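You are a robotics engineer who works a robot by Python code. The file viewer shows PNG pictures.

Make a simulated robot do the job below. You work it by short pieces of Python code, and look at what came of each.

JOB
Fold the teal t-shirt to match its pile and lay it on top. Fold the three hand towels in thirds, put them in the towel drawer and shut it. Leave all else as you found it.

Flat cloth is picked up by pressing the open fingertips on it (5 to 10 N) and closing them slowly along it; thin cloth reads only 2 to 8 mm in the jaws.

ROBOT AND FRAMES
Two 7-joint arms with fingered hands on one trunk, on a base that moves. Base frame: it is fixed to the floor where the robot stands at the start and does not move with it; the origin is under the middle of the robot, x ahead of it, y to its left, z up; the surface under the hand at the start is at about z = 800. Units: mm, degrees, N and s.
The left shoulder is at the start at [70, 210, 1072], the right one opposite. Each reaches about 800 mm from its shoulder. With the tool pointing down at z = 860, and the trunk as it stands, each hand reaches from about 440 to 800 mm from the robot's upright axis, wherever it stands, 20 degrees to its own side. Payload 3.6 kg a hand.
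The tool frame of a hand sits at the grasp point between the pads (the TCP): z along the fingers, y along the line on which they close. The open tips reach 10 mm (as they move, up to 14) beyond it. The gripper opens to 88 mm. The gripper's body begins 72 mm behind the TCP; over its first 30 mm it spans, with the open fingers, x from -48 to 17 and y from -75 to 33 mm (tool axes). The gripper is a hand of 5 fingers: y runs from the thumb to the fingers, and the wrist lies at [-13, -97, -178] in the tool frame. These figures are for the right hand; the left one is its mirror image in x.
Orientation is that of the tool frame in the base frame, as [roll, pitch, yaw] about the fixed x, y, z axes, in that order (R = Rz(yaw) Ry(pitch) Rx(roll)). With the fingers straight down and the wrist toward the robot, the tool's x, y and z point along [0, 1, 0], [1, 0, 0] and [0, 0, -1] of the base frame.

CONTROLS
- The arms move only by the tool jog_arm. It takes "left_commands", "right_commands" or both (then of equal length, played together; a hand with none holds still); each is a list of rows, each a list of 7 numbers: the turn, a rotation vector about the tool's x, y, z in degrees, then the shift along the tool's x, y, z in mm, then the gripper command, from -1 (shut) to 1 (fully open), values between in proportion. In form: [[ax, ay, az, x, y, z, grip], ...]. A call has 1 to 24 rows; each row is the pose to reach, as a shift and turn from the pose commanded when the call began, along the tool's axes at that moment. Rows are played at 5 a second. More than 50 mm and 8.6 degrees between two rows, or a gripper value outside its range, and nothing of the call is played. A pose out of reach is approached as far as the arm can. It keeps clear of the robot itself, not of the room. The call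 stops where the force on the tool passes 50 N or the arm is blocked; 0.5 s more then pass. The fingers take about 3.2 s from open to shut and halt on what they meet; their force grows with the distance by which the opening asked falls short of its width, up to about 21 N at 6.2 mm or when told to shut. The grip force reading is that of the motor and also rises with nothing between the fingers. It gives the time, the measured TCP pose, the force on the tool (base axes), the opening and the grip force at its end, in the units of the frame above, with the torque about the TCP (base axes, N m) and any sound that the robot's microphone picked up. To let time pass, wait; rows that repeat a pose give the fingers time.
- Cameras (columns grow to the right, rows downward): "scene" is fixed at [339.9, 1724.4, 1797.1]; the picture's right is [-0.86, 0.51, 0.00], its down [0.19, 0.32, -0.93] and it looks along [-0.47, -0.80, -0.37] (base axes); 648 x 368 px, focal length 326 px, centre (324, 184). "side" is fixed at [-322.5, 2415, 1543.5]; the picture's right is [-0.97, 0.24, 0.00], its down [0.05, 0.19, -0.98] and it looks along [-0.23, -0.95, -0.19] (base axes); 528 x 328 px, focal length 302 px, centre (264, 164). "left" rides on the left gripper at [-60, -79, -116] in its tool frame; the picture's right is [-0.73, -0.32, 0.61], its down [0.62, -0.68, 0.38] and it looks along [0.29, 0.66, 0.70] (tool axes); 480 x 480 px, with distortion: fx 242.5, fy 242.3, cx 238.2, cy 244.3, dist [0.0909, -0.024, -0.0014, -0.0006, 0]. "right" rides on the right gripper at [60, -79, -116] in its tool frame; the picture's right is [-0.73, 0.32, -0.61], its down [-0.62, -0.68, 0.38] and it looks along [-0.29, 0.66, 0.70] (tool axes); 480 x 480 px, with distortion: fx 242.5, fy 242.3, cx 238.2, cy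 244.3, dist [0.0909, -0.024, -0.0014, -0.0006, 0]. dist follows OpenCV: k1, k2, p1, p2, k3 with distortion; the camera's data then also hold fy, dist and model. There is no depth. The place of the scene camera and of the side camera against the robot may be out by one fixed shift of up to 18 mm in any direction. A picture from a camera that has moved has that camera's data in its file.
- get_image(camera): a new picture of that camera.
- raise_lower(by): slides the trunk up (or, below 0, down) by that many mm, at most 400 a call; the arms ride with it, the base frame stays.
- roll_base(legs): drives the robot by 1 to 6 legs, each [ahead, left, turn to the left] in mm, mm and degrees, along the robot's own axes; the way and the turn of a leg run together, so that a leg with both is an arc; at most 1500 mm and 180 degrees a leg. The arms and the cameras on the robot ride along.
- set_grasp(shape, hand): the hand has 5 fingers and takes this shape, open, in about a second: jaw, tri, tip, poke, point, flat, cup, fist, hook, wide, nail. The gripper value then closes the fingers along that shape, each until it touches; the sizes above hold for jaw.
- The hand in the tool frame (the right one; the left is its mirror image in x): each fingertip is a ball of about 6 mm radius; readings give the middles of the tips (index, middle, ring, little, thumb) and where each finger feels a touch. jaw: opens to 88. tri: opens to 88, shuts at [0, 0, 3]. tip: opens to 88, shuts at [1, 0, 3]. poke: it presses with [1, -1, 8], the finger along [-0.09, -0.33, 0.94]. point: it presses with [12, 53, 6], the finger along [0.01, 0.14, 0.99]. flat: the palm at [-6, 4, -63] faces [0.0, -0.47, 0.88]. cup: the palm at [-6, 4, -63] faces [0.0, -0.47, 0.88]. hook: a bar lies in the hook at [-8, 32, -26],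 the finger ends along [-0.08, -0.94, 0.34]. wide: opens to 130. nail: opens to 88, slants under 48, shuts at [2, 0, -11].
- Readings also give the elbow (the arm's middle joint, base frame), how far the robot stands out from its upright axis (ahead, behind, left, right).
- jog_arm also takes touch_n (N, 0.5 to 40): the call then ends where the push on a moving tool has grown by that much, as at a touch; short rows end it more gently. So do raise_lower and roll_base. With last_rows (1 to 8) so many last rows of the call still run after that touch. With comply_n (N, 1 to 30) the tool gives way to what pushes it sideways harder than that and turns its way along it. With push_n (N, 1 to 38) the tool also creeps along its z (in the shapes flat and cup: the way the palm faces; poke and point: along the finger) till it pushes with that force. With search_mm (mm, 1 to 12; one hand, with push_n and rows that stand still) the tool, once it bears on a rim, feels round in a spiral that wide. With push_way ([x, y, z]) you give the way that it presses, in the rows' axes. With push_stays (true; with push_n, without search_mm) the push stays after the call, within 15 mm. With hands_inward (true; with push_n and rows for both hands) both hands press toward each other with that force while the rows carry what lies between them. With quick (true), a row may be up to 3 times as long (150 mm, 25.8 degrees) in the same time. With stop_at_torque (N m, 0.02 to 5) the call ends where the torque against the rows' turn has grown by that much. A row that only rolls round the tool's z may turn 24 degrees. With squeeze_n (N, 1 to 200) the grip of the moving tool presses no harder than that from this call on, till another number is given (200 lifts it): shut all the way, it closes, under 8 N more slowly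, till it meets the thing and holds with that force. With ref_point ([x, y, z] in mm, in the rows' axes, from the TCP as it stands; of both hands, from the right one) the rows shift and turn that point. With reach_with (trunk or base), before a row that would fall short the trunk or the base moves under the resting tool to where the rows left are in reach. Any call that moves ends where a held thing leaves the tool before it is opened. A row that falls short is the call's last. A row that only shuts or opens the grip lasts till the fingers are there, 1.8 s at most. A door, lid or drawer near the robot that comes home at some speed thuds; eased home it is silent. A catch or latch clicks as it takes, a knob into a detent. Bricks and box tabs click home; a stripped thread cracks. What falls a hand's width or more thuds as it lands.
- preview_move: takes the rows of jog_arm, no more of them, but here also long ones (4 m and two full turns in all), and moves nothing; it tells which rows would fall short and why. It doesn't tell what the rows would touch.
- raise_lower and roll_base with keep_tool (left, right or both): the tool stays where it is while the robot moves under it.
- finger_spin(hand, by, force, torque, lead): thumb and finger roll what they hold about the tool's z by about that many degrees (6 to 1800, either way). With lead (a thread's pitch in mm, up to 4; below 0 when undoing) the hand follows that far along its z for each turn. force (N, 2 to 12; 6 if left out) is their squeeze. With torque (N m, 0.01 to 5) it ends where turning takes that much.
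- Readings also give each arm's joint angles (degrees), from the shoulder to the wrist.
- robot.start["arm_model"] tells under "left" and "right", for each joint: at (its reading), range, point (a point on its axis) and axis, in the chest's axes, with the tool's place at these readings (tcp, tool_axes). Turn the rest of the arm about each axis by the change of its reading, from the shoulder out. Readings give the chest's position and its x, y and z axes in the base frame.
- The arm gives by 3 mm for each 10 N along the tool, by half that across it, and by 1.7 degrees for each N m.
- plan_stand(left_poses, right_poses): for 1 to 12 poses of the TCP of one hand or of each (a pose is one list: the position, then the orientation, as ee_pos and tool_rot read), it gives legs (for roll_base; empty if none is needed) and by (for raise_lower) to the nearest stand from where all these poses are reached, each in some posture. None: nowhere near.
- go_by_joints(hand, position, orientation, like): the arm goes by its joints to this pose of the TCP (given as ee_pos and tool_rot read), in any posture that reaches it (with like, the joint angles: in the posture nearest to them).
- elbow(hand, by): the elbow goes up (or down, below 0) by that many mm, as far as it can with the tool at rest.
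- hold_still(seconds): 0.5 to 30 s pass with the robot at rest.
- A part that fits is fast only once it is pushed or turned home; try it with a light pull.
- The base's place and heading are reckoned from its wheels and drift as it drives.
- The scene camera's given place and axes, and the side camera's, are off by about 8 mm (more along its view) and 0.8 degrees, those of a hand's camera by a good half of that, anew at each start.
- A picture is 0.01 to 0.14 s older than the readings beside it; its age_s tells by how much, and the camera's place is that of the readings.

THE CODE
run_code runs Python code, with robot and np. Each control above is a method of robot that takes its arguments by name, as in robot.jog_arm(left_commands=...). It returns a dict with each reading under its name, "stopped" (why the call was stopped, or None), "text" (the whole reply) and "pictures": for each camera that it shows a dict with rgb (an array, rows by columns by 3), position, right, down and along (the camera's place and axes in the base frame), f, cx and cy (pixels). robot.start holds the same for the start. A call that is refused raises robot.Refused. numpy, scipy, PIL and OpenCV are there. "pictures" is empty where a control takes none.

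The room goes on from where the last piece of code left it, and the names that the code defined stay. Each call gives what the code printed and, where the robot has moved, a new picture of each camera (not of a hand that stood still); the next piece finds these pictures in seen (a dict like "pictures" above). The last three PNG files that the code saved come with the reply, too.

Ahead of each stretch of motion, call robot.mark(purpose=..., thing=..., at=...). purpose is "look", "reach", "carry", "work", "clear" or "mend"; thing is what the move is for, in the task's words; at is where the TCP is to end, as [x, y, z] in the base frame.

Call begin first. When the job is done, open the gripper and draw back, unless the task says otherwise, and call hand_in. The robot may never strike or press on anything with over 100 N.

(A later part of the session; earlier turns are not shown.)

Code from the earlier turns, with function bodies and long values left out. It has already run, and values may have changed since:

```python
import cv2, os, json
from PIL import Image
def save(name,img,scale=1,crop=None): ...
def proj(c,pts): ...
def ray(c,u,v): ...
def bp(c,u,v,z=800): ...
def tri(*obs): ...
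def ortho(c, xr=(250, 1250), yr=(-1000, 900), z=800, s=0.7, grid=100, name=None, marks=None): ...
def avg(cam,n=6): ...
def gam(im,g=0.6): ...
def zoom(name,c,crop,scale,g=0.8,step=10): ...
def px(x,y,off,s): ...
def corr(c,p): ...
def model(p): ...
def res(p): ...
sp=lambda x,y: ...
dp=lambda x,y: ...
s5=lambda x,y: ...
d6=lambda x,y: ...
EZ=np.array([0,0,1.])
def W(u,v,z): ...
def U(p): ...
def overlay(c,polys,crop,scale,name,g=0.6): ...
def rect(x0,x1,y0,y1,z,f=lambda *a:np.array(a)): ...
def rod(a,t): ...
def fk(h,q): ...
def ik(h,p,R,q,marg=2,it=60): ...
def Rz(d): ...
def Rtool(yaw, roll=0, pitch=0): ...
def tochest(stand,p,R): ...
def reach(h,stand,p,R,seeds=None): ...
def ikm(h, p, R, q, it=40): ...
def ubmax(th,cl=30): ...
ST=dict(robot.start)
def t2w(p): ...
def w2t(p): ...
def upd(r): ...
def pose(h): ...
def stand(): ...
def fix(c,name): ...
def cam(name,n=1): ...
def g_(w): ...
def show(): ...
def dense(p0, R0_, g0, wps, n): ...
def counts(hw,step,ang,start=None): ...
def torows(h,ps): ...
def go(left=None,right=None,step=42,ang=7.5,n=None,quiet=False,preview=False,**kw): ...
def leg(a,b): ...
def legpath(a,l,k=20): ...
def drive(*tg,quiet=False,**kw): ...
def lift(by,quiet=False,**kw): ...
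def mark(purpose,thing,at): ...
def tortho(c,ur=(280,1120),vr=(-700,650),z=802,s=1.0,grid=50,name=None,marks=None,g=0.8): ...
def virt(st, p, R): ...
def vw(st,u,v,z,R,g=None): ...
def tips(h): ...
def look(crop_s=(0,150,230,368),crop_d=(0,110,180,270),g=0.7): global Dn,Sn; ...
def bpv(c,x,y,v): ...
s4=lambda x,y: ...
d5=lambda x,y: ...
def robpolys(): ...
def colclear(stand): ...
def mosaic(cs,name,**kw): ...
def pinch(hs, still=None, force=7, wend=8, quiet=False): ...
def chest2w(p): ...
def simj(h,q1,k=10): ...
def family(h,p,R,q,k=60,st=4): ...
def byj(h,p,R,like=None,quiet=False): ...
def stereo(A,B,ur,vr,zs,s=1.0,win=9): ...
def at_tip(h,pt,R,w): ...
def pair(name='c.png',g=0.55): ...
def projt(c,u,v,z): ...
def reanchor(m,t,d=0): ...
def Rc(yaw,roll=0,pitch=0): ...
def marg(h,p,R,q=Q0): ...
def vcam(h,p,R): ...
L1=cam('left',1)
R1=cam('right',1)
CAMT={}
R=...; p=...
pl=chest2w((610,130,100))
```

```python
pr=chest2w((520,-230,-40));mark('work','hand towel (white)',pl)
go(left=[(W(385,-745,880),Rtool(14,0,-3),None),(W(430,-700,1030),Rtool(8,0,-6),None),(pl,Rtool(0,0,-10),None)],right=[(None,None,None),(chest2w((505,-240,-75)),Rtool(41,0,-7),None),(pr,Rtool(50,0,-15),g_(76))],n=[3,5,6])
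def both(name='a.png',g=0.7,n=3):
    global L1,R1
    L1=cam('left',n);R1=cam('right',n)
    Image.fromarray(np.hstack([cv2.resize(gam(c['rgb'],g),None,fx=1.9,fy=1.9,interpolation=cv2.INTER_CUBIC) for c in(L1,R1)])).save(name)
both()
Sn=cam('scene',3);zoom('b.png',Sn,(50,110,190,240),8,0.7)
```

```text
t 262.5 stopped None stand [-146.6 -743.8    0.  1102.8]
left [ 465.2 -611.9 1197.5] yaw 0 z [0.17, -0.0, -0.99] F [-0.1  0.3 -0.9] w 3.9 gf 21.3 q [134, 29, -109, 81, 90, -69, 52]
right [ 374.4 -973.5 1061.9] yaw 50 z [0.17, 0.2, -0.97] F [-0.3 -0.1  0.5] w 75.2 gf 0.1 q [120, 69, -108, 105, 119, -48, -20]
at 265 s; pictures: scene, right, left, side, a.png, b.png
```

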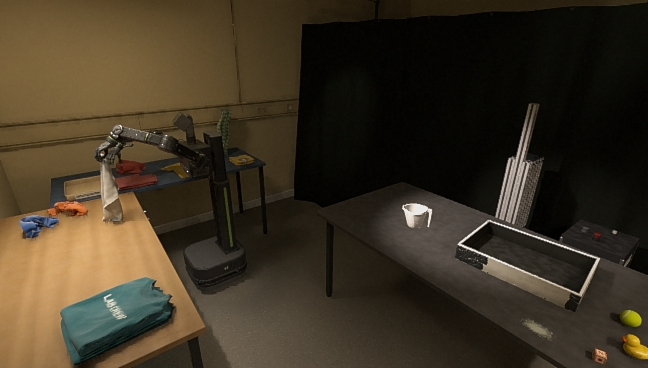

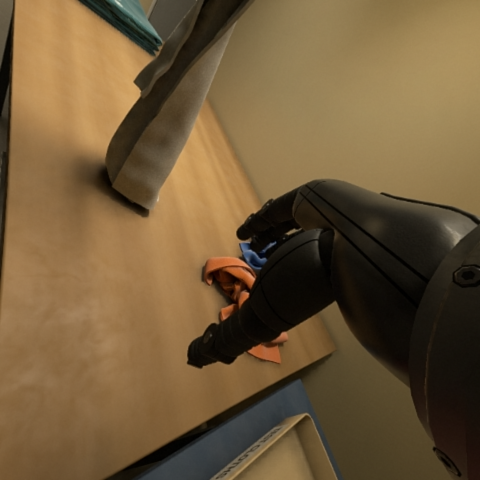

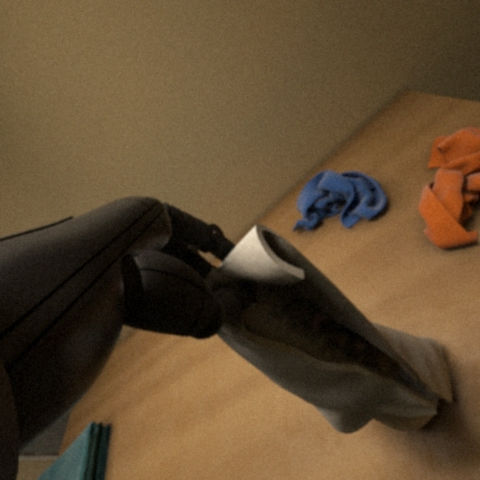

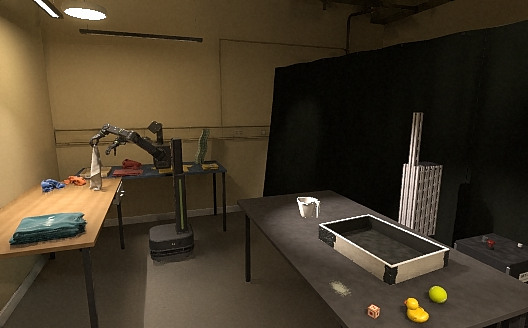

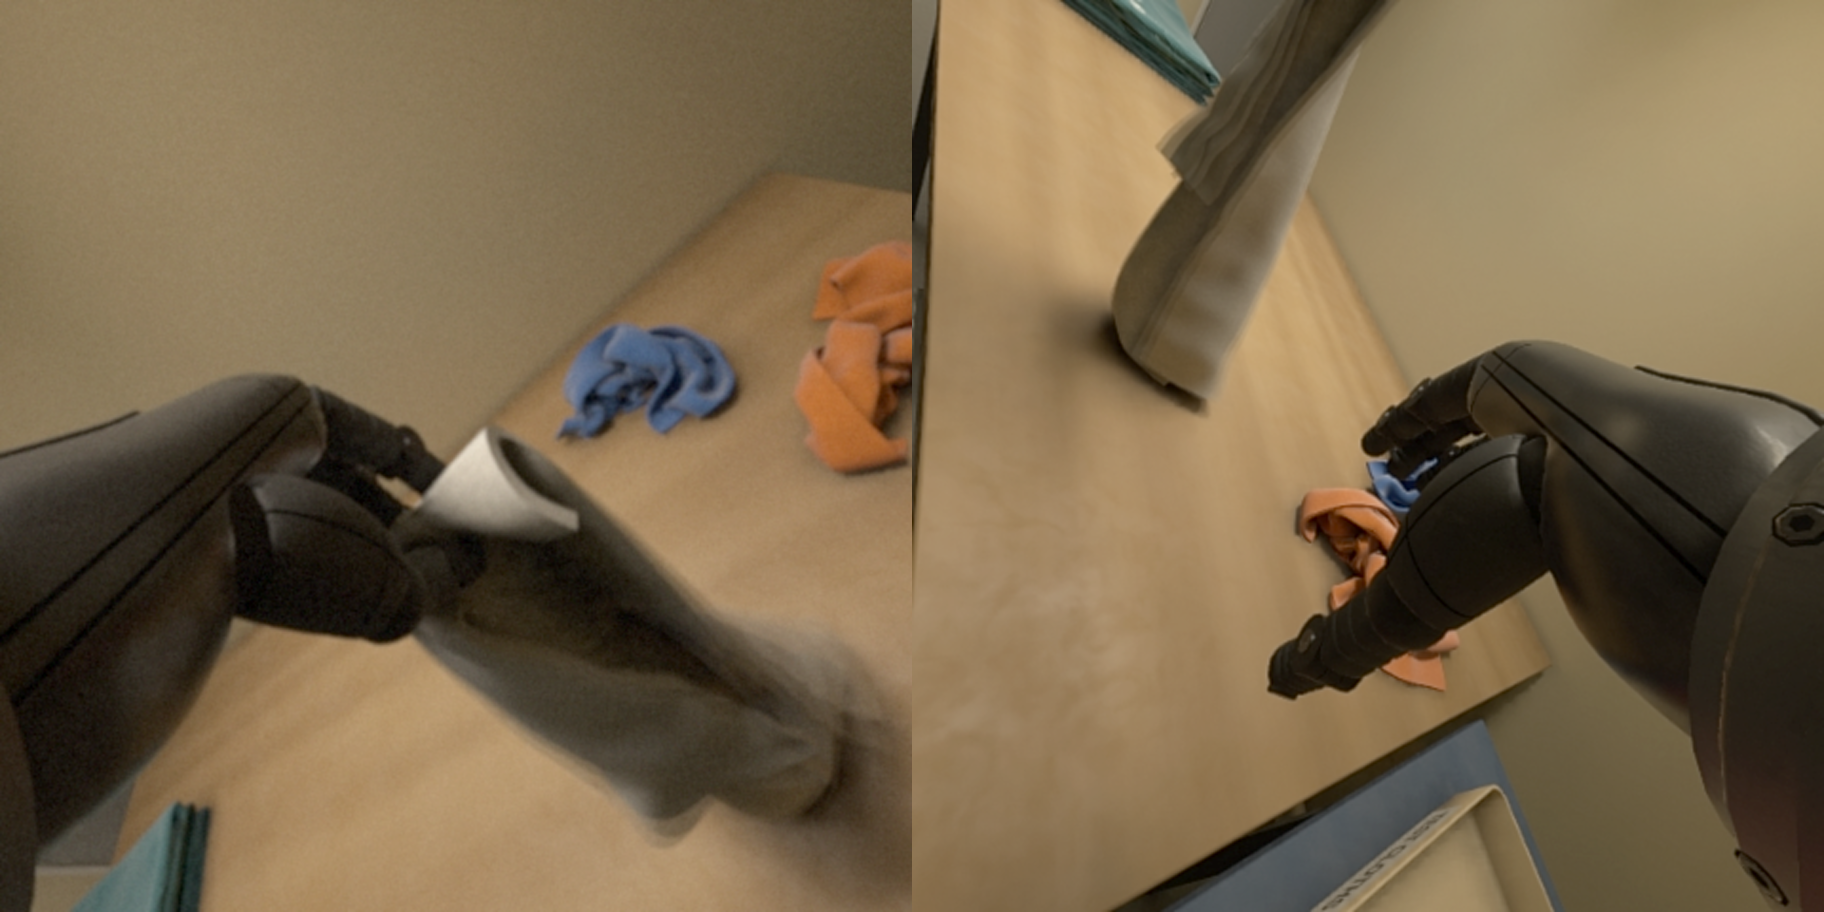

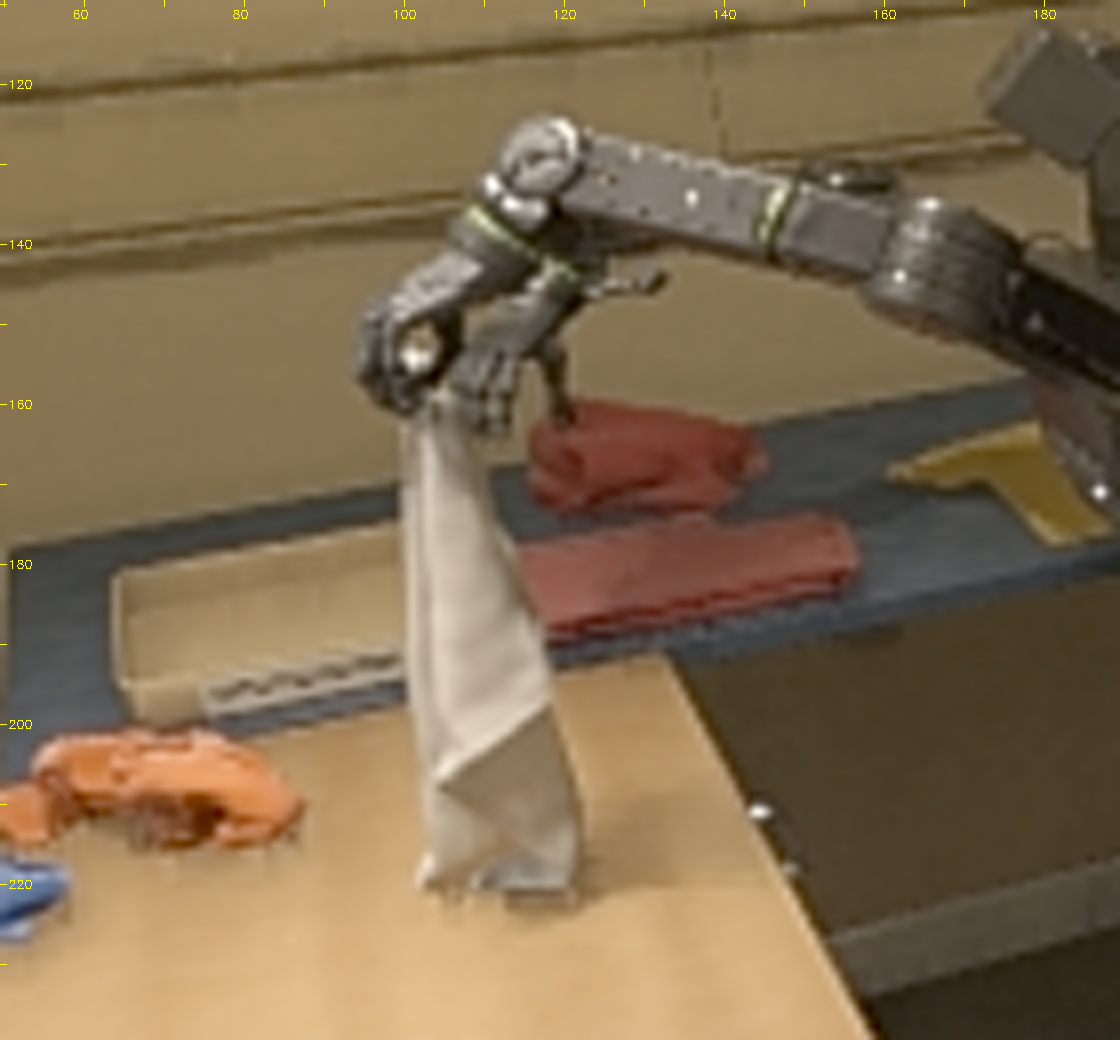

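```python
import time
time.sleep(1.5)
L1=cam('left',4);R1=cam('right',4)
zoom('a.png',L1,(190,200,480,460),5,0.45)
zoom('b.png',R1,(80,0,280,240),5,0.5)
Sn=cam('scene',5);Dn=cam('side',5)
Image.fromarray(np.hstack([cv2.resize(gam(Sn['rgb'],0.8)[140:230,80:140],None,fx=11,fy=11,interpolation=cv2.INTER_CUBIC),cv2.resize(gam(Dn['rgb'],0.9)[135:201,75:120],None,fx=15,fy=15,interpolation=cv2.INTER_CUBIC)])).save('c.png')
```

```text
at 269 s; pictures: a.png, b.png, c.png
```

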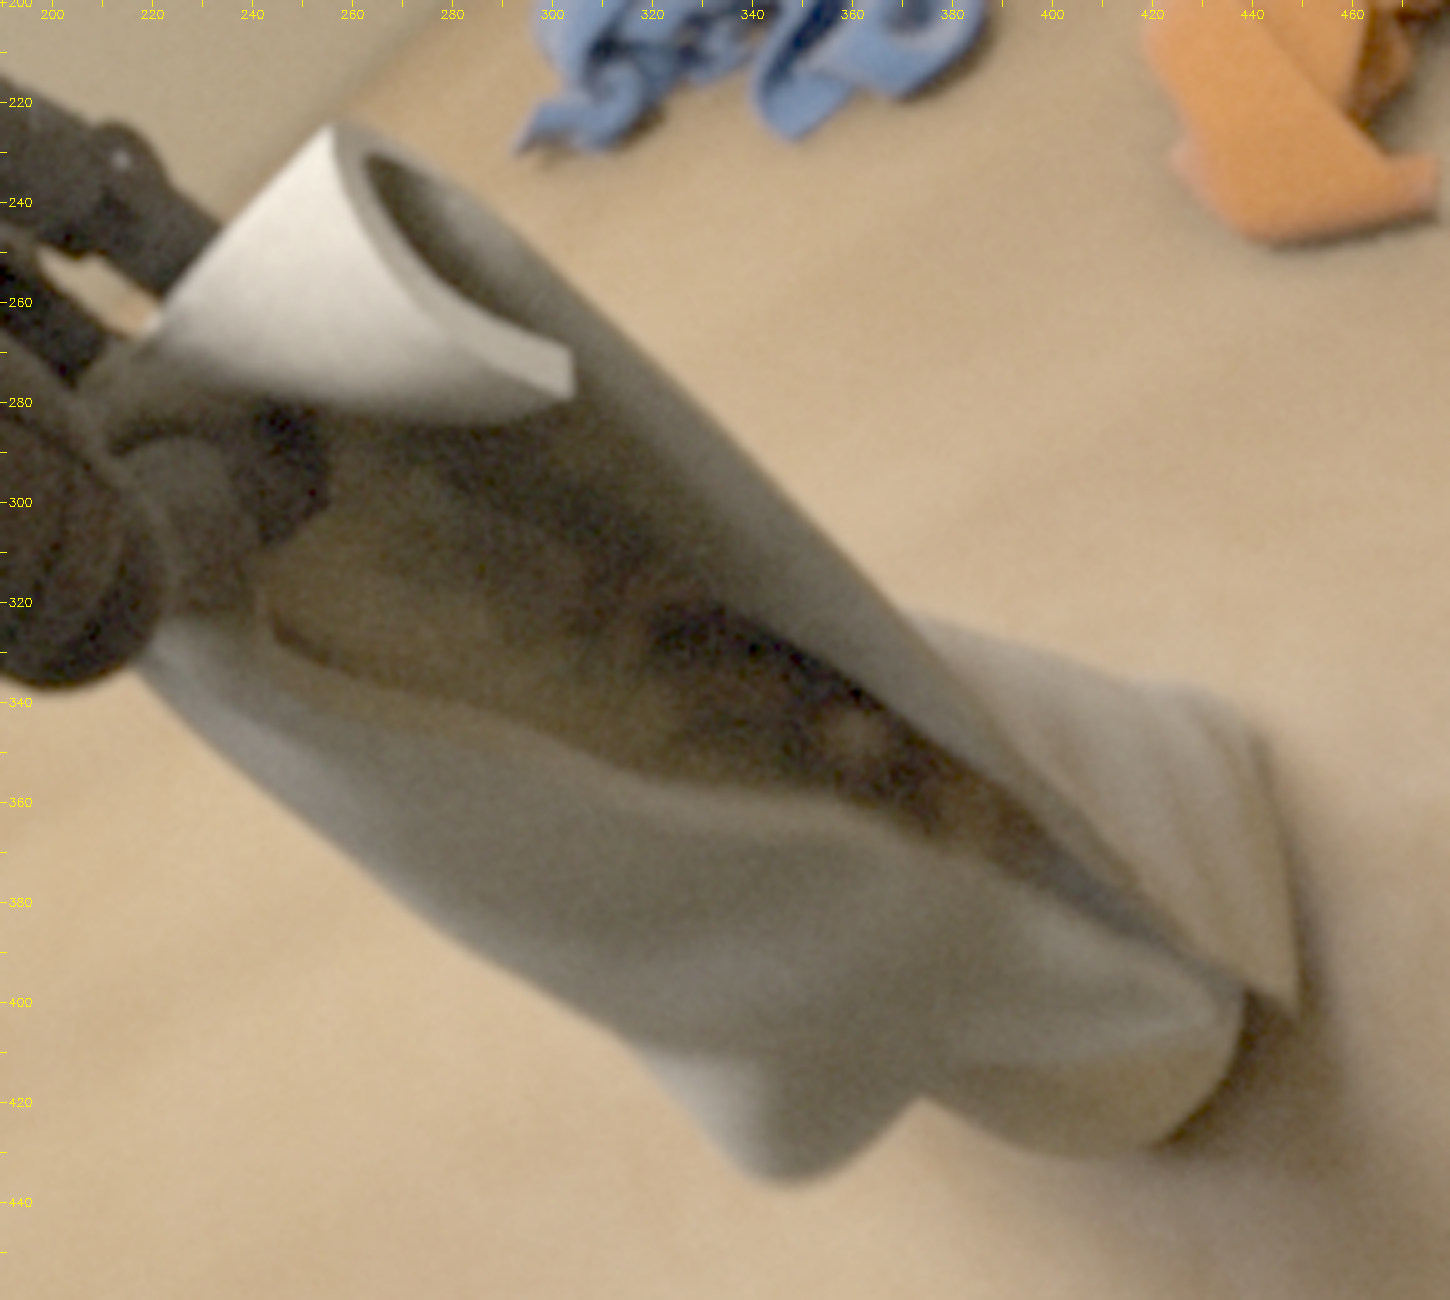

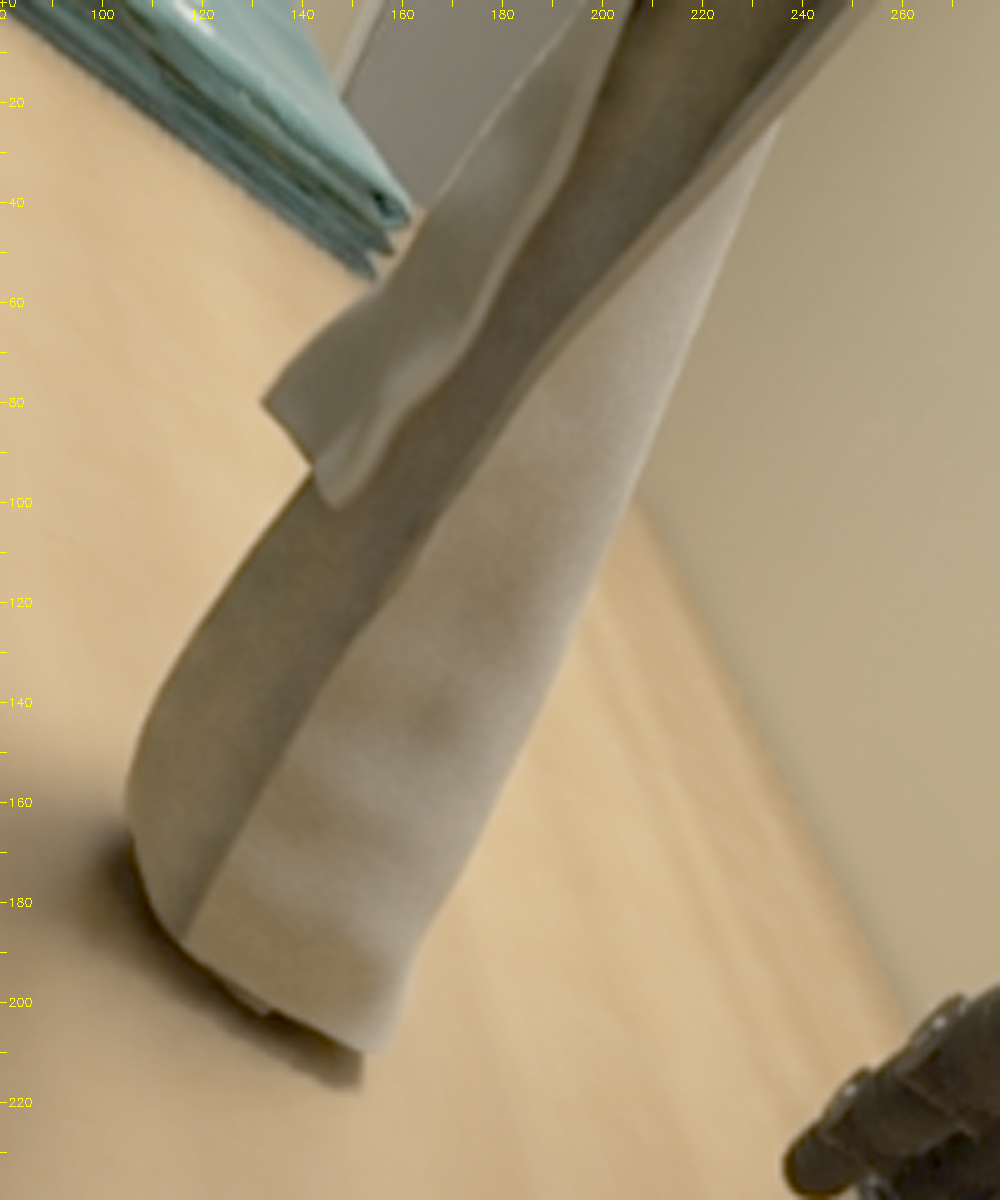

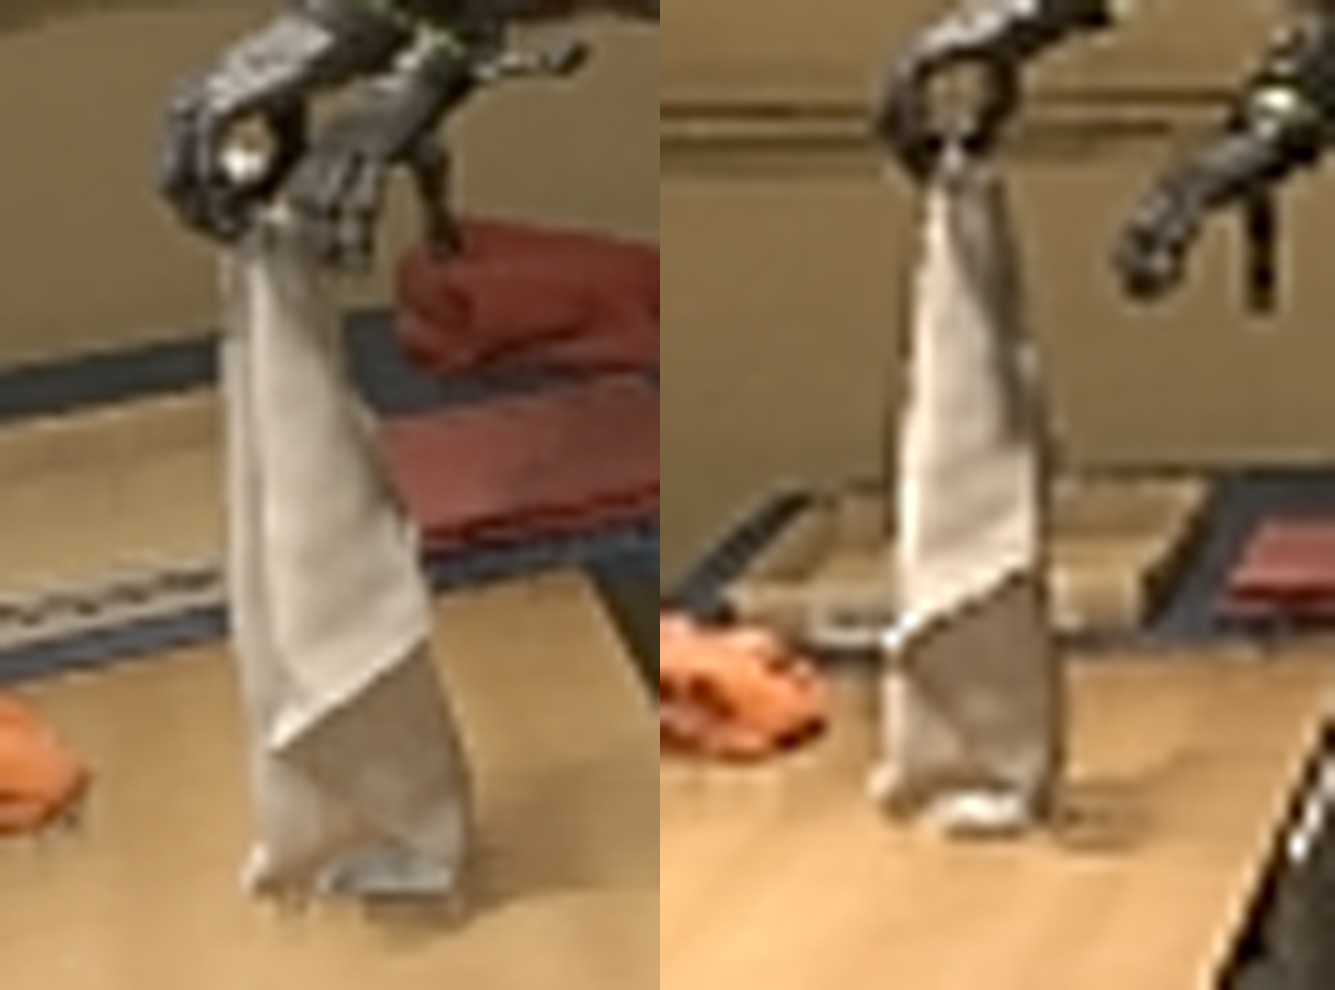

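```python
def T(*o):
    p,e=tri(*o);return U(p).round(1),np.round(e,1)
print('D',T((R1,147,101),(L1,433,402)),T((R1,147,101),(L1,437,397)))
print('pleat',T((R1,132,80),(L1,348,436)),T((R1,132,80),(Sn,118,198)))
def epi(name,A,pts,B,crop,scale,g=0.5,rng=(150,700)):
    zoom(name,B,crop,scale,g);img=np.array(Image.open(name))
    for (a,b),col in zip(pts,[(255,0,0),(0,255,0),(0,0,255),(255,0,255),(0,255,255),(255,255,0)]):
        d=ray(A,a,b)
        for s in range(rng[0],rng[1],10):
            P=A['position']+d*s;q=proj(B,P);x,y=int((q[0]-crop[0]+.5)*scale),int((q[1]-crop[1]+.5)*scale)
            cv2.circle(img,(x,y),2,col,-1)
            if s%50==0:cv2.putText(img,str(s),(x+3,y-3),0,0.4,col,1)
    Image.fromarray(img).save(name)
epi('a.png',R1,[(147,101),(132,80),(172,70),(195,28),(187,72)],L1,(280,300,480,460),7,0.45)
epi('b.png',R1,[(147,101),(132,80),(172,70),(195,28),(187,72)],Sn,(80,150,140,230),13,0.8)
for roll in(45,60,75,90):
    print(roll,[(yaw,int(marg('left',(600,-60,-160),Rc(-yaw,-roll,0))[0])) for yaw in(-30,-15,0,15,30,45)])
```

```text
D (array([ 422.3, -645.3,  996.2]), array([2.2, 2.2])) (array([ 422.2, -650. ,  998.1]), array([0.4, 0.4]))
pleat (array([ 428.3, -554.2,  974.9]), array([1.6, 1.6])) (array([ 438.6, -533.4,  967.2]), array([1.2, 1.2]))
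45 [(-30, 20), (-15, 36), (0, 47), (15, 48), (30, 41), (45, 22)]
60 [(-30, 19), (-15, 38), (0, 51), (15, 51), (30, 36), (45, 12)]
75 [(-30, 29), (-15, 44), (0, 53), (15, 47), (30, 30), (45, -4)]
90 [(-30, 33), (-15, 42), (0, 52), (15, 40), (30, 24), (45, -13)]
at 269 s; pictures: a.png, b.png
```

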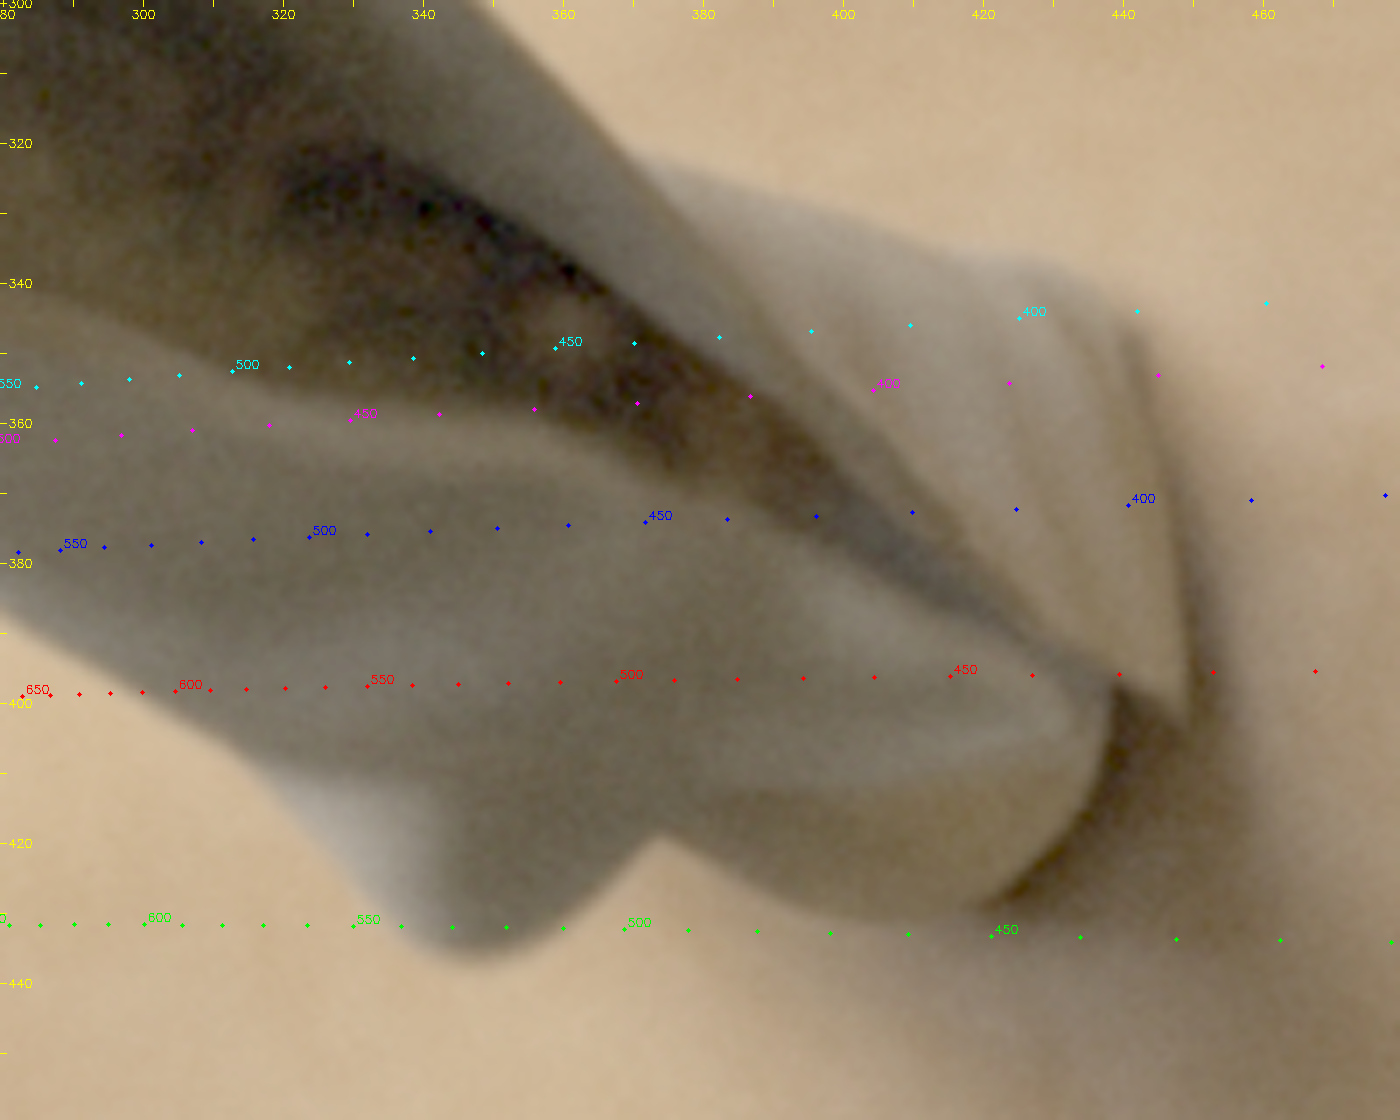

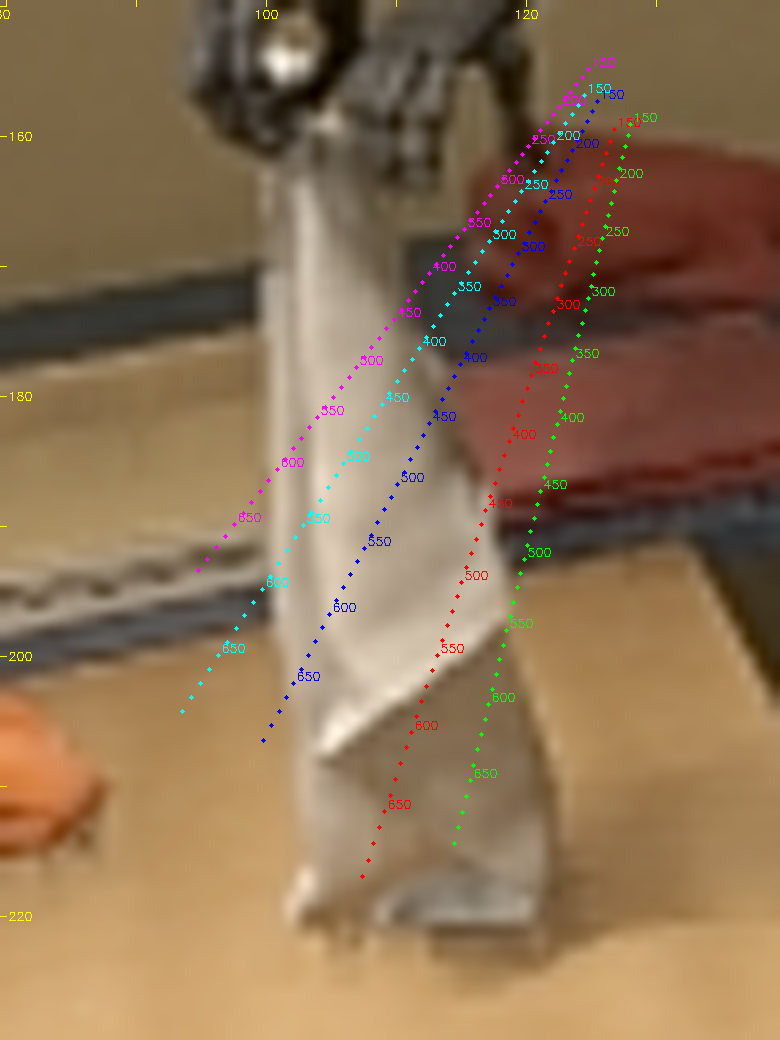

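```python
for a,s in(((187,72),432),((172,70),445),((195,28),435)):print(a,U(R1['position']+ray(R1,*a)*s).round())
RD_=Rtool(-10,76,0);pD=W(423,-614,1014);pre=pD-RD_[:,2]*85
mark('reach','hand towel (white)',pD)
r=go(right=[(pre,RD_,g_(46))],preview=True)
if 'every row is in reach' in r['text']:
    go(right=[(pre,RD_,g_(46))]);both(g=0.55)
```

```text
(187, 72) [ 452. -644. 1060.]
(172, 70) [ 441. -628. 1046.]
(195, 28) [ 441. -627. 1103.]
12 every row is in reach
right fingertips at the last pose, as now bent (base frame): [[526.0, -655.0, 1039.0], [526.0, -659.0, 1025.0], [525.0, -664.0, 1012.0], [524.0, -682.0, 1003.0], [437.0, -650.0, 1034.0]]
t 272.6 stopped None stand [-146.6 -743.8    0.  1101.3]
left [ 465.4 -610.5 1197.1] yaw 0 z [0.17, -0.0, -0.99] F [ 0.   0.2 -0.7] w 3.9 gf 21.5 q [134, 29, -109, 80, 91, -69, 52]
right [ 408.7 -695.3 1034.9] yaw -10 z [0.17, 0.96, -0.24] F [-0.5  0.9  5.1] w 45.0 gf 0.0 q [126, 22, -141, 114, 156, 38, 50]
at 273 s; pictures: scene, right, side, a.png
```

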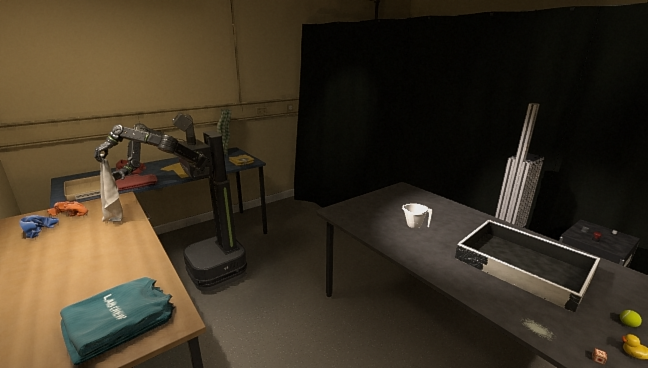

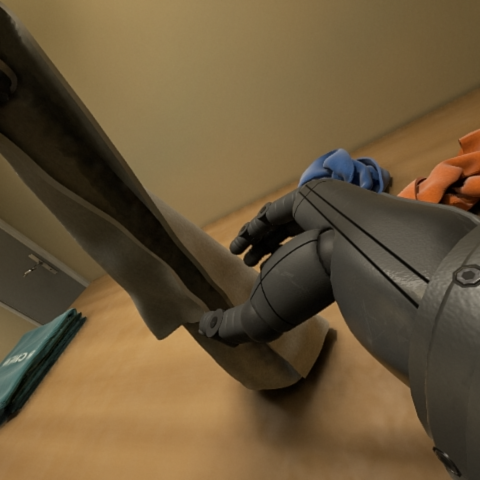

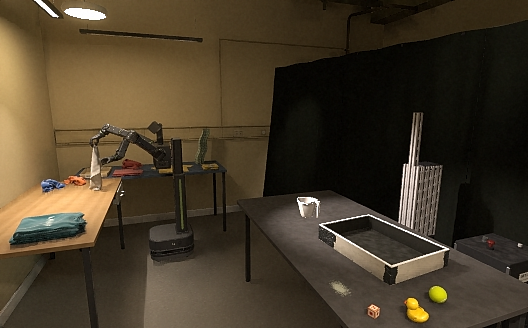

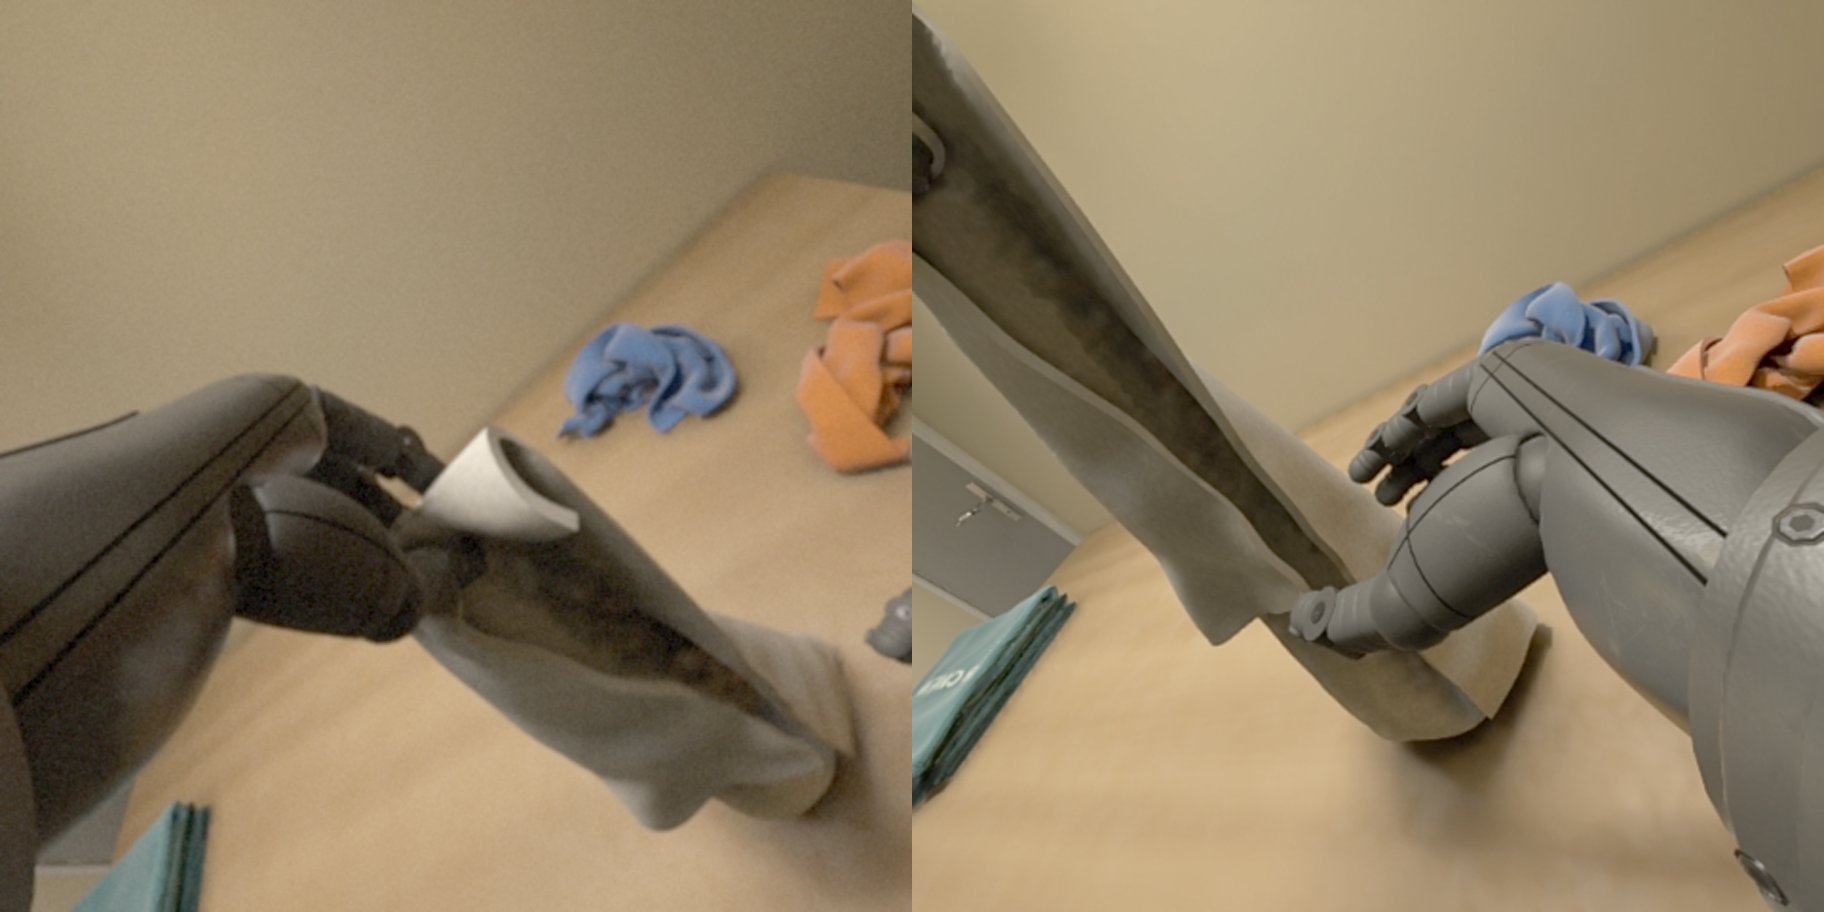

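```python
zoom('a.png',R1,(90,170,300,400),6,0.45)
Rold=vcam('right',W(374.4,-973.5,1061.9),Rtool(50,0,-15))
def curve3(A,pa,B,pb):
    pb=np.array(pb,float);t=np.linspace(0,len(pb)-1,200);q=np.c_[np.interp(t,range(len(pb)),pb[:,0]),np.interp(t,range(len(pb)),pb[:,1])]
    for a in pa:
        rs=[tri((A,*a),(B,*b)) for b in q];i=int(np.argmin([r[1][0] for r in rs]));print(a,q[i].round(),U(rs[i][0]).round(),round(rs[i][1][0],1))
print('e2');curve3(Rold,[(200,10),(192,38),(181,53),(172,70),(160,82),(152,97)],R1,[(30,165),(60,192),(110,222),(133,250),(163,272),(185,295),(207,313),(215,330)])
print('e1');curve3(Rold,[(230,20),(205,50),(187,72),(165,103),(145,137),(117,186)],R1,[(60,60),(110,140),(150,200),(185,258),(215,288),(235,308),(275,345),(304,377)])
```

```text
e2
(200, 10) [ 75. 201.] [ 443. -611. 1121.] 0.2
(192, 38) [114. 227.] [ 454. -605. 1090.] 0.1
(181, 53) [134. 251.] [ 453. -600. 1066.] 0.0
(172, 70) [158. 268.] [ 451. -608. 1042.] 0.1
(160, 82) [179. 288.] [ 438. -623. 1022.] 0.1
(152, 97) [196. 304.] [ 439. -622.  997.] 0.1
e1
(230, 20) [102. 128.] [ 453. -665. 1141.] 0.2
(205, 50) [146. 194.] [ 451. -657. 1099.] 0.1
(187, 72) [172. 237.] [ 451. -647. 1062.] 0.2
(165, 103) [210. 283.] [ 448. -644. 1008.] 0.2
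(145, 137) [250. 322.] [ 448. -646.  945.] 0.1
(117, 186) [302. 375.] [ 454. -644.  825.] 0.3
at 273 s; pictures: a.png
```

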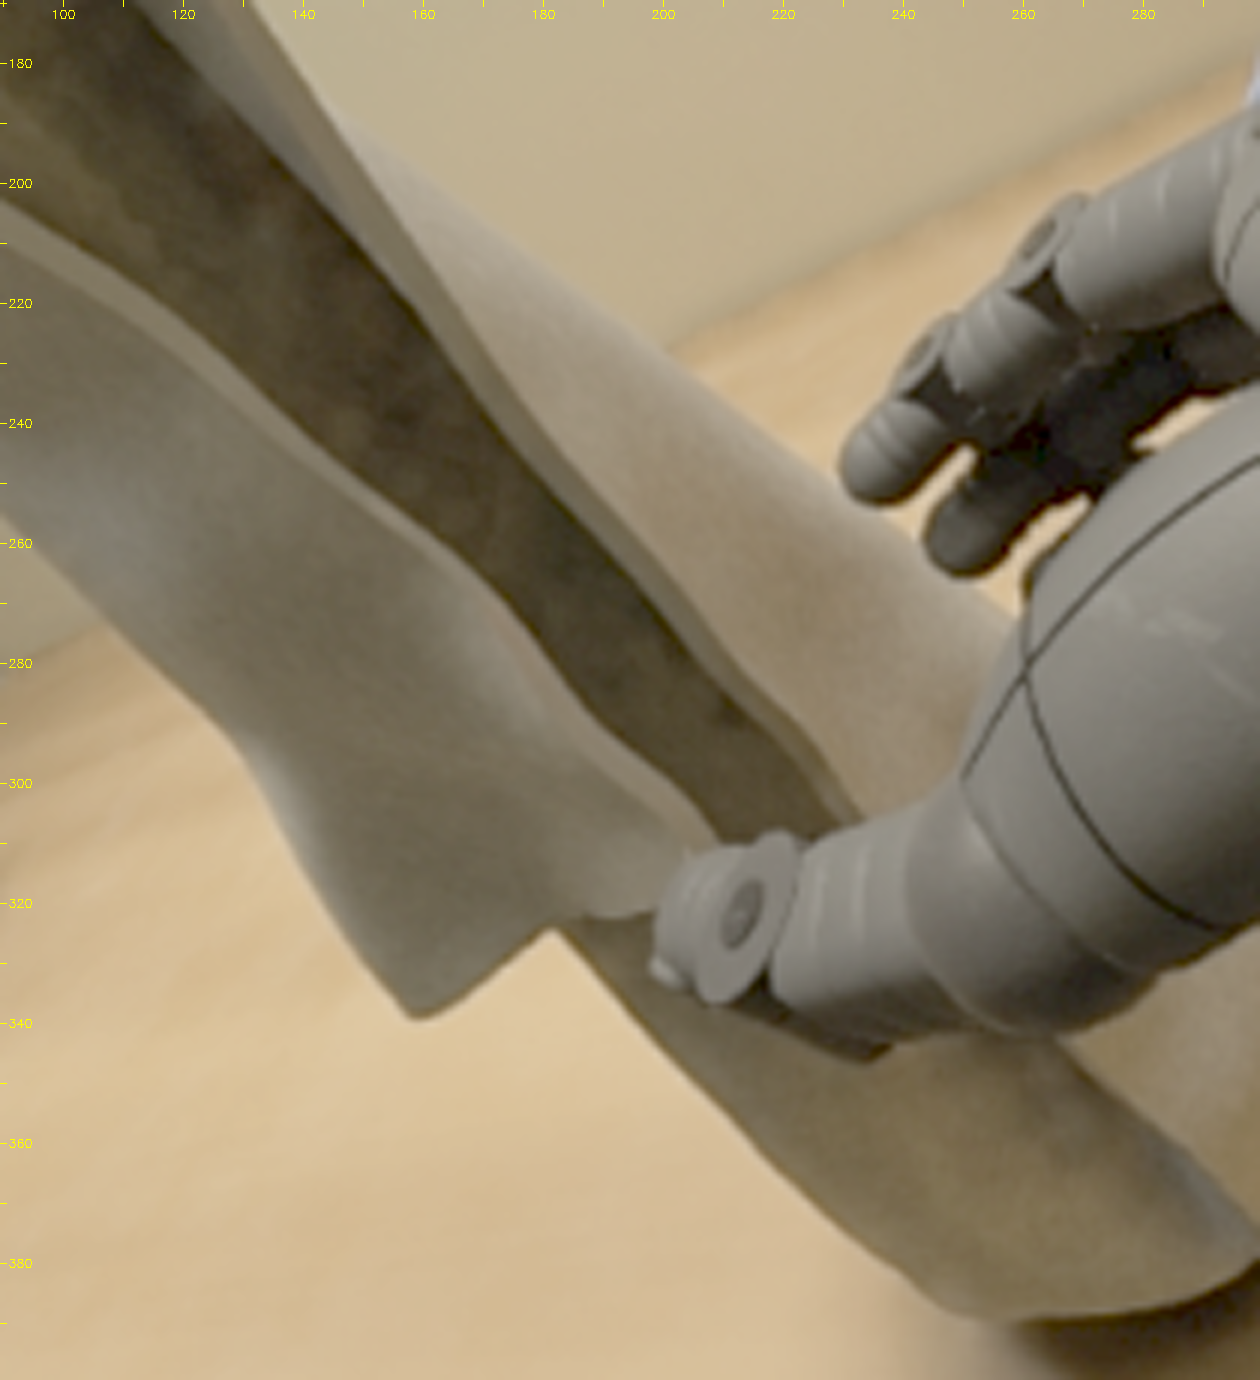

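```python
L1=cam('left',10)
zoom('b.png',L1,(330,310,470,440),10,0.6)
im=np.array(Image.open('b.png')).astype(float);lo,hi=np.percentile(im,[2,90]);Image.fromarray(np.clip((im-lo)/(hi-lo)*255,0,255).astype(np.uint8)).save('b.png')
e2L=[(245,325),(262,335),(315,355),(350,359),(375,370),(400,379),(420,390),(436,400),(445,405)]
print('e2');curve3(R1,[(110,220),(140,247),(165,268),(185,291),(205,308)],L1,e2L)
print('e2 old');curve3(Rold,[(192,38),(181,53),(172,70),(160,82),(152,97),(148,100)],L1,e2L)
print('e1');curve3(R1,[(146,194),(172,237),(195,267),(212,286),(230,306)],L1,[(300,250),(340,290),(370,323),(390,350),(415,378),(430,395),(440,405)])
print(T((R1,159,339),(L1,348,436)),T((R1,159,339),(Rold,132,80)))
```

```text
e2
(110, 220) [361. 364.] [ 435. -630. 1099.] 0.0
(140, 247) [392. 376.] [ 428. -639. 1075.] 0.0
(165, 268) [404. 381.] [ 428. -641. 1051.] 0.0
(185, 291) [425. 393.] [ 421. -646. 1030.] 0.0
(205, 308) [429. 396.] [ 424. -645. 1005.] 0.0
e2 old
(192, 38) [335. 357.] [ 450. -614. 1092.] 0.0
(181, 53) [367. 367.] [ 441. -627. 1071.] 0.1
(172, 70) [381. 372.] [ 441. -629. 1047.] 0.0
(160, 82) [409. 384.] [ 430. -640. 1028.] 0.1
(152, 97) [417. 389.] [ 431. -640. 1004.] 0.0
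(148, 100) [425. 393.] [ 427. -643.  998.] 0.0
e1
(146, 194) [370. 323.] [ 456. -652. 1098.] 0.1
(172, 237) [388. 347.] [ 449. -648. 1063.] 0.1
(195, 267) [399. 361.] [ 447. -646. 1031.] 0.0
(212, 286) [405. 367.] [ 447. -644. 1005.] 0.0
(230, 306) [411. 374.] [ 449. -641.  974.] 0.0
(array([ 428.1, -553.3,  975.3]), array([1.5, 1.5])) (array([ 430.5, -553.4,  975.3]), array([0.9, 0.9]))
at 273 s; pictures: b.png
```

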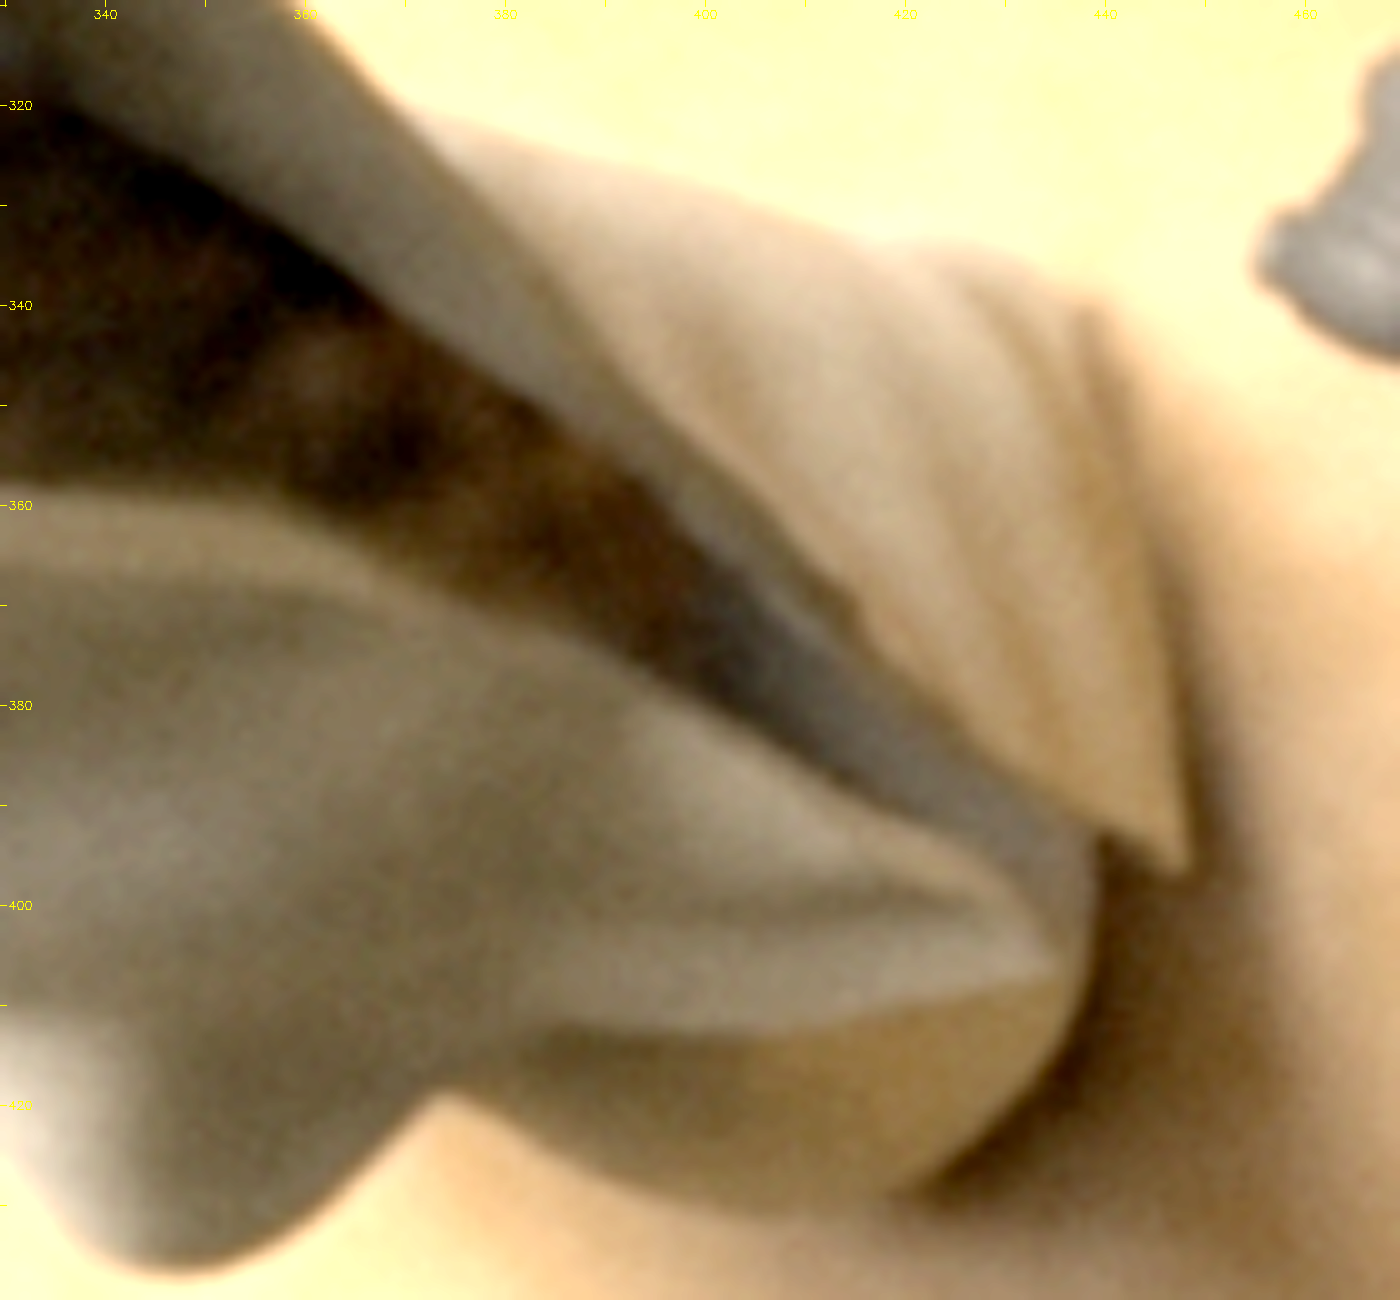

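```python
tm=np.array(ST['right_fingertips'][1]);print(tm)
p1=W(434,-680,1016)-RD_@tm;p2=W(434,-654,1010)-RD_@tm
mark('reach','hand towel (white)',W(434,-613,1009)-RD_@tm)
go(right=[(p1,None,None),(p2,None,None)],n=[2,2])
L1=cam('left',6);R1=cam('right',3)
zoom('a.png',L1,(330,290,480,440),8,0.5);zoom('b.png',R1,(90,170,300,400),5,0.45)
```

```text
[-9.8 28.9  2.9]
t 274.7 stopped None stand [-146.6 -743.8    0.  1101.3]
left [ 465.3 -610.3 1197.1] yaw 0 z [0.17, -0.0, -0.99] F [-0.  -0.2 -0.9] w 3.9 gf 21.1 q [134, 29, -109, 80, 91, -69, 52]
right [ 406.  -649.  1020.3] yaw -10 z [0.17, 0.96, -0.24] F [-0.8  0.4  4.6] w 45.0 gf 0.0 q [122, 14, -138, 110, 162, 42, 48]
at 275 s; pictures: scene, right, side, a.png, b.png
```

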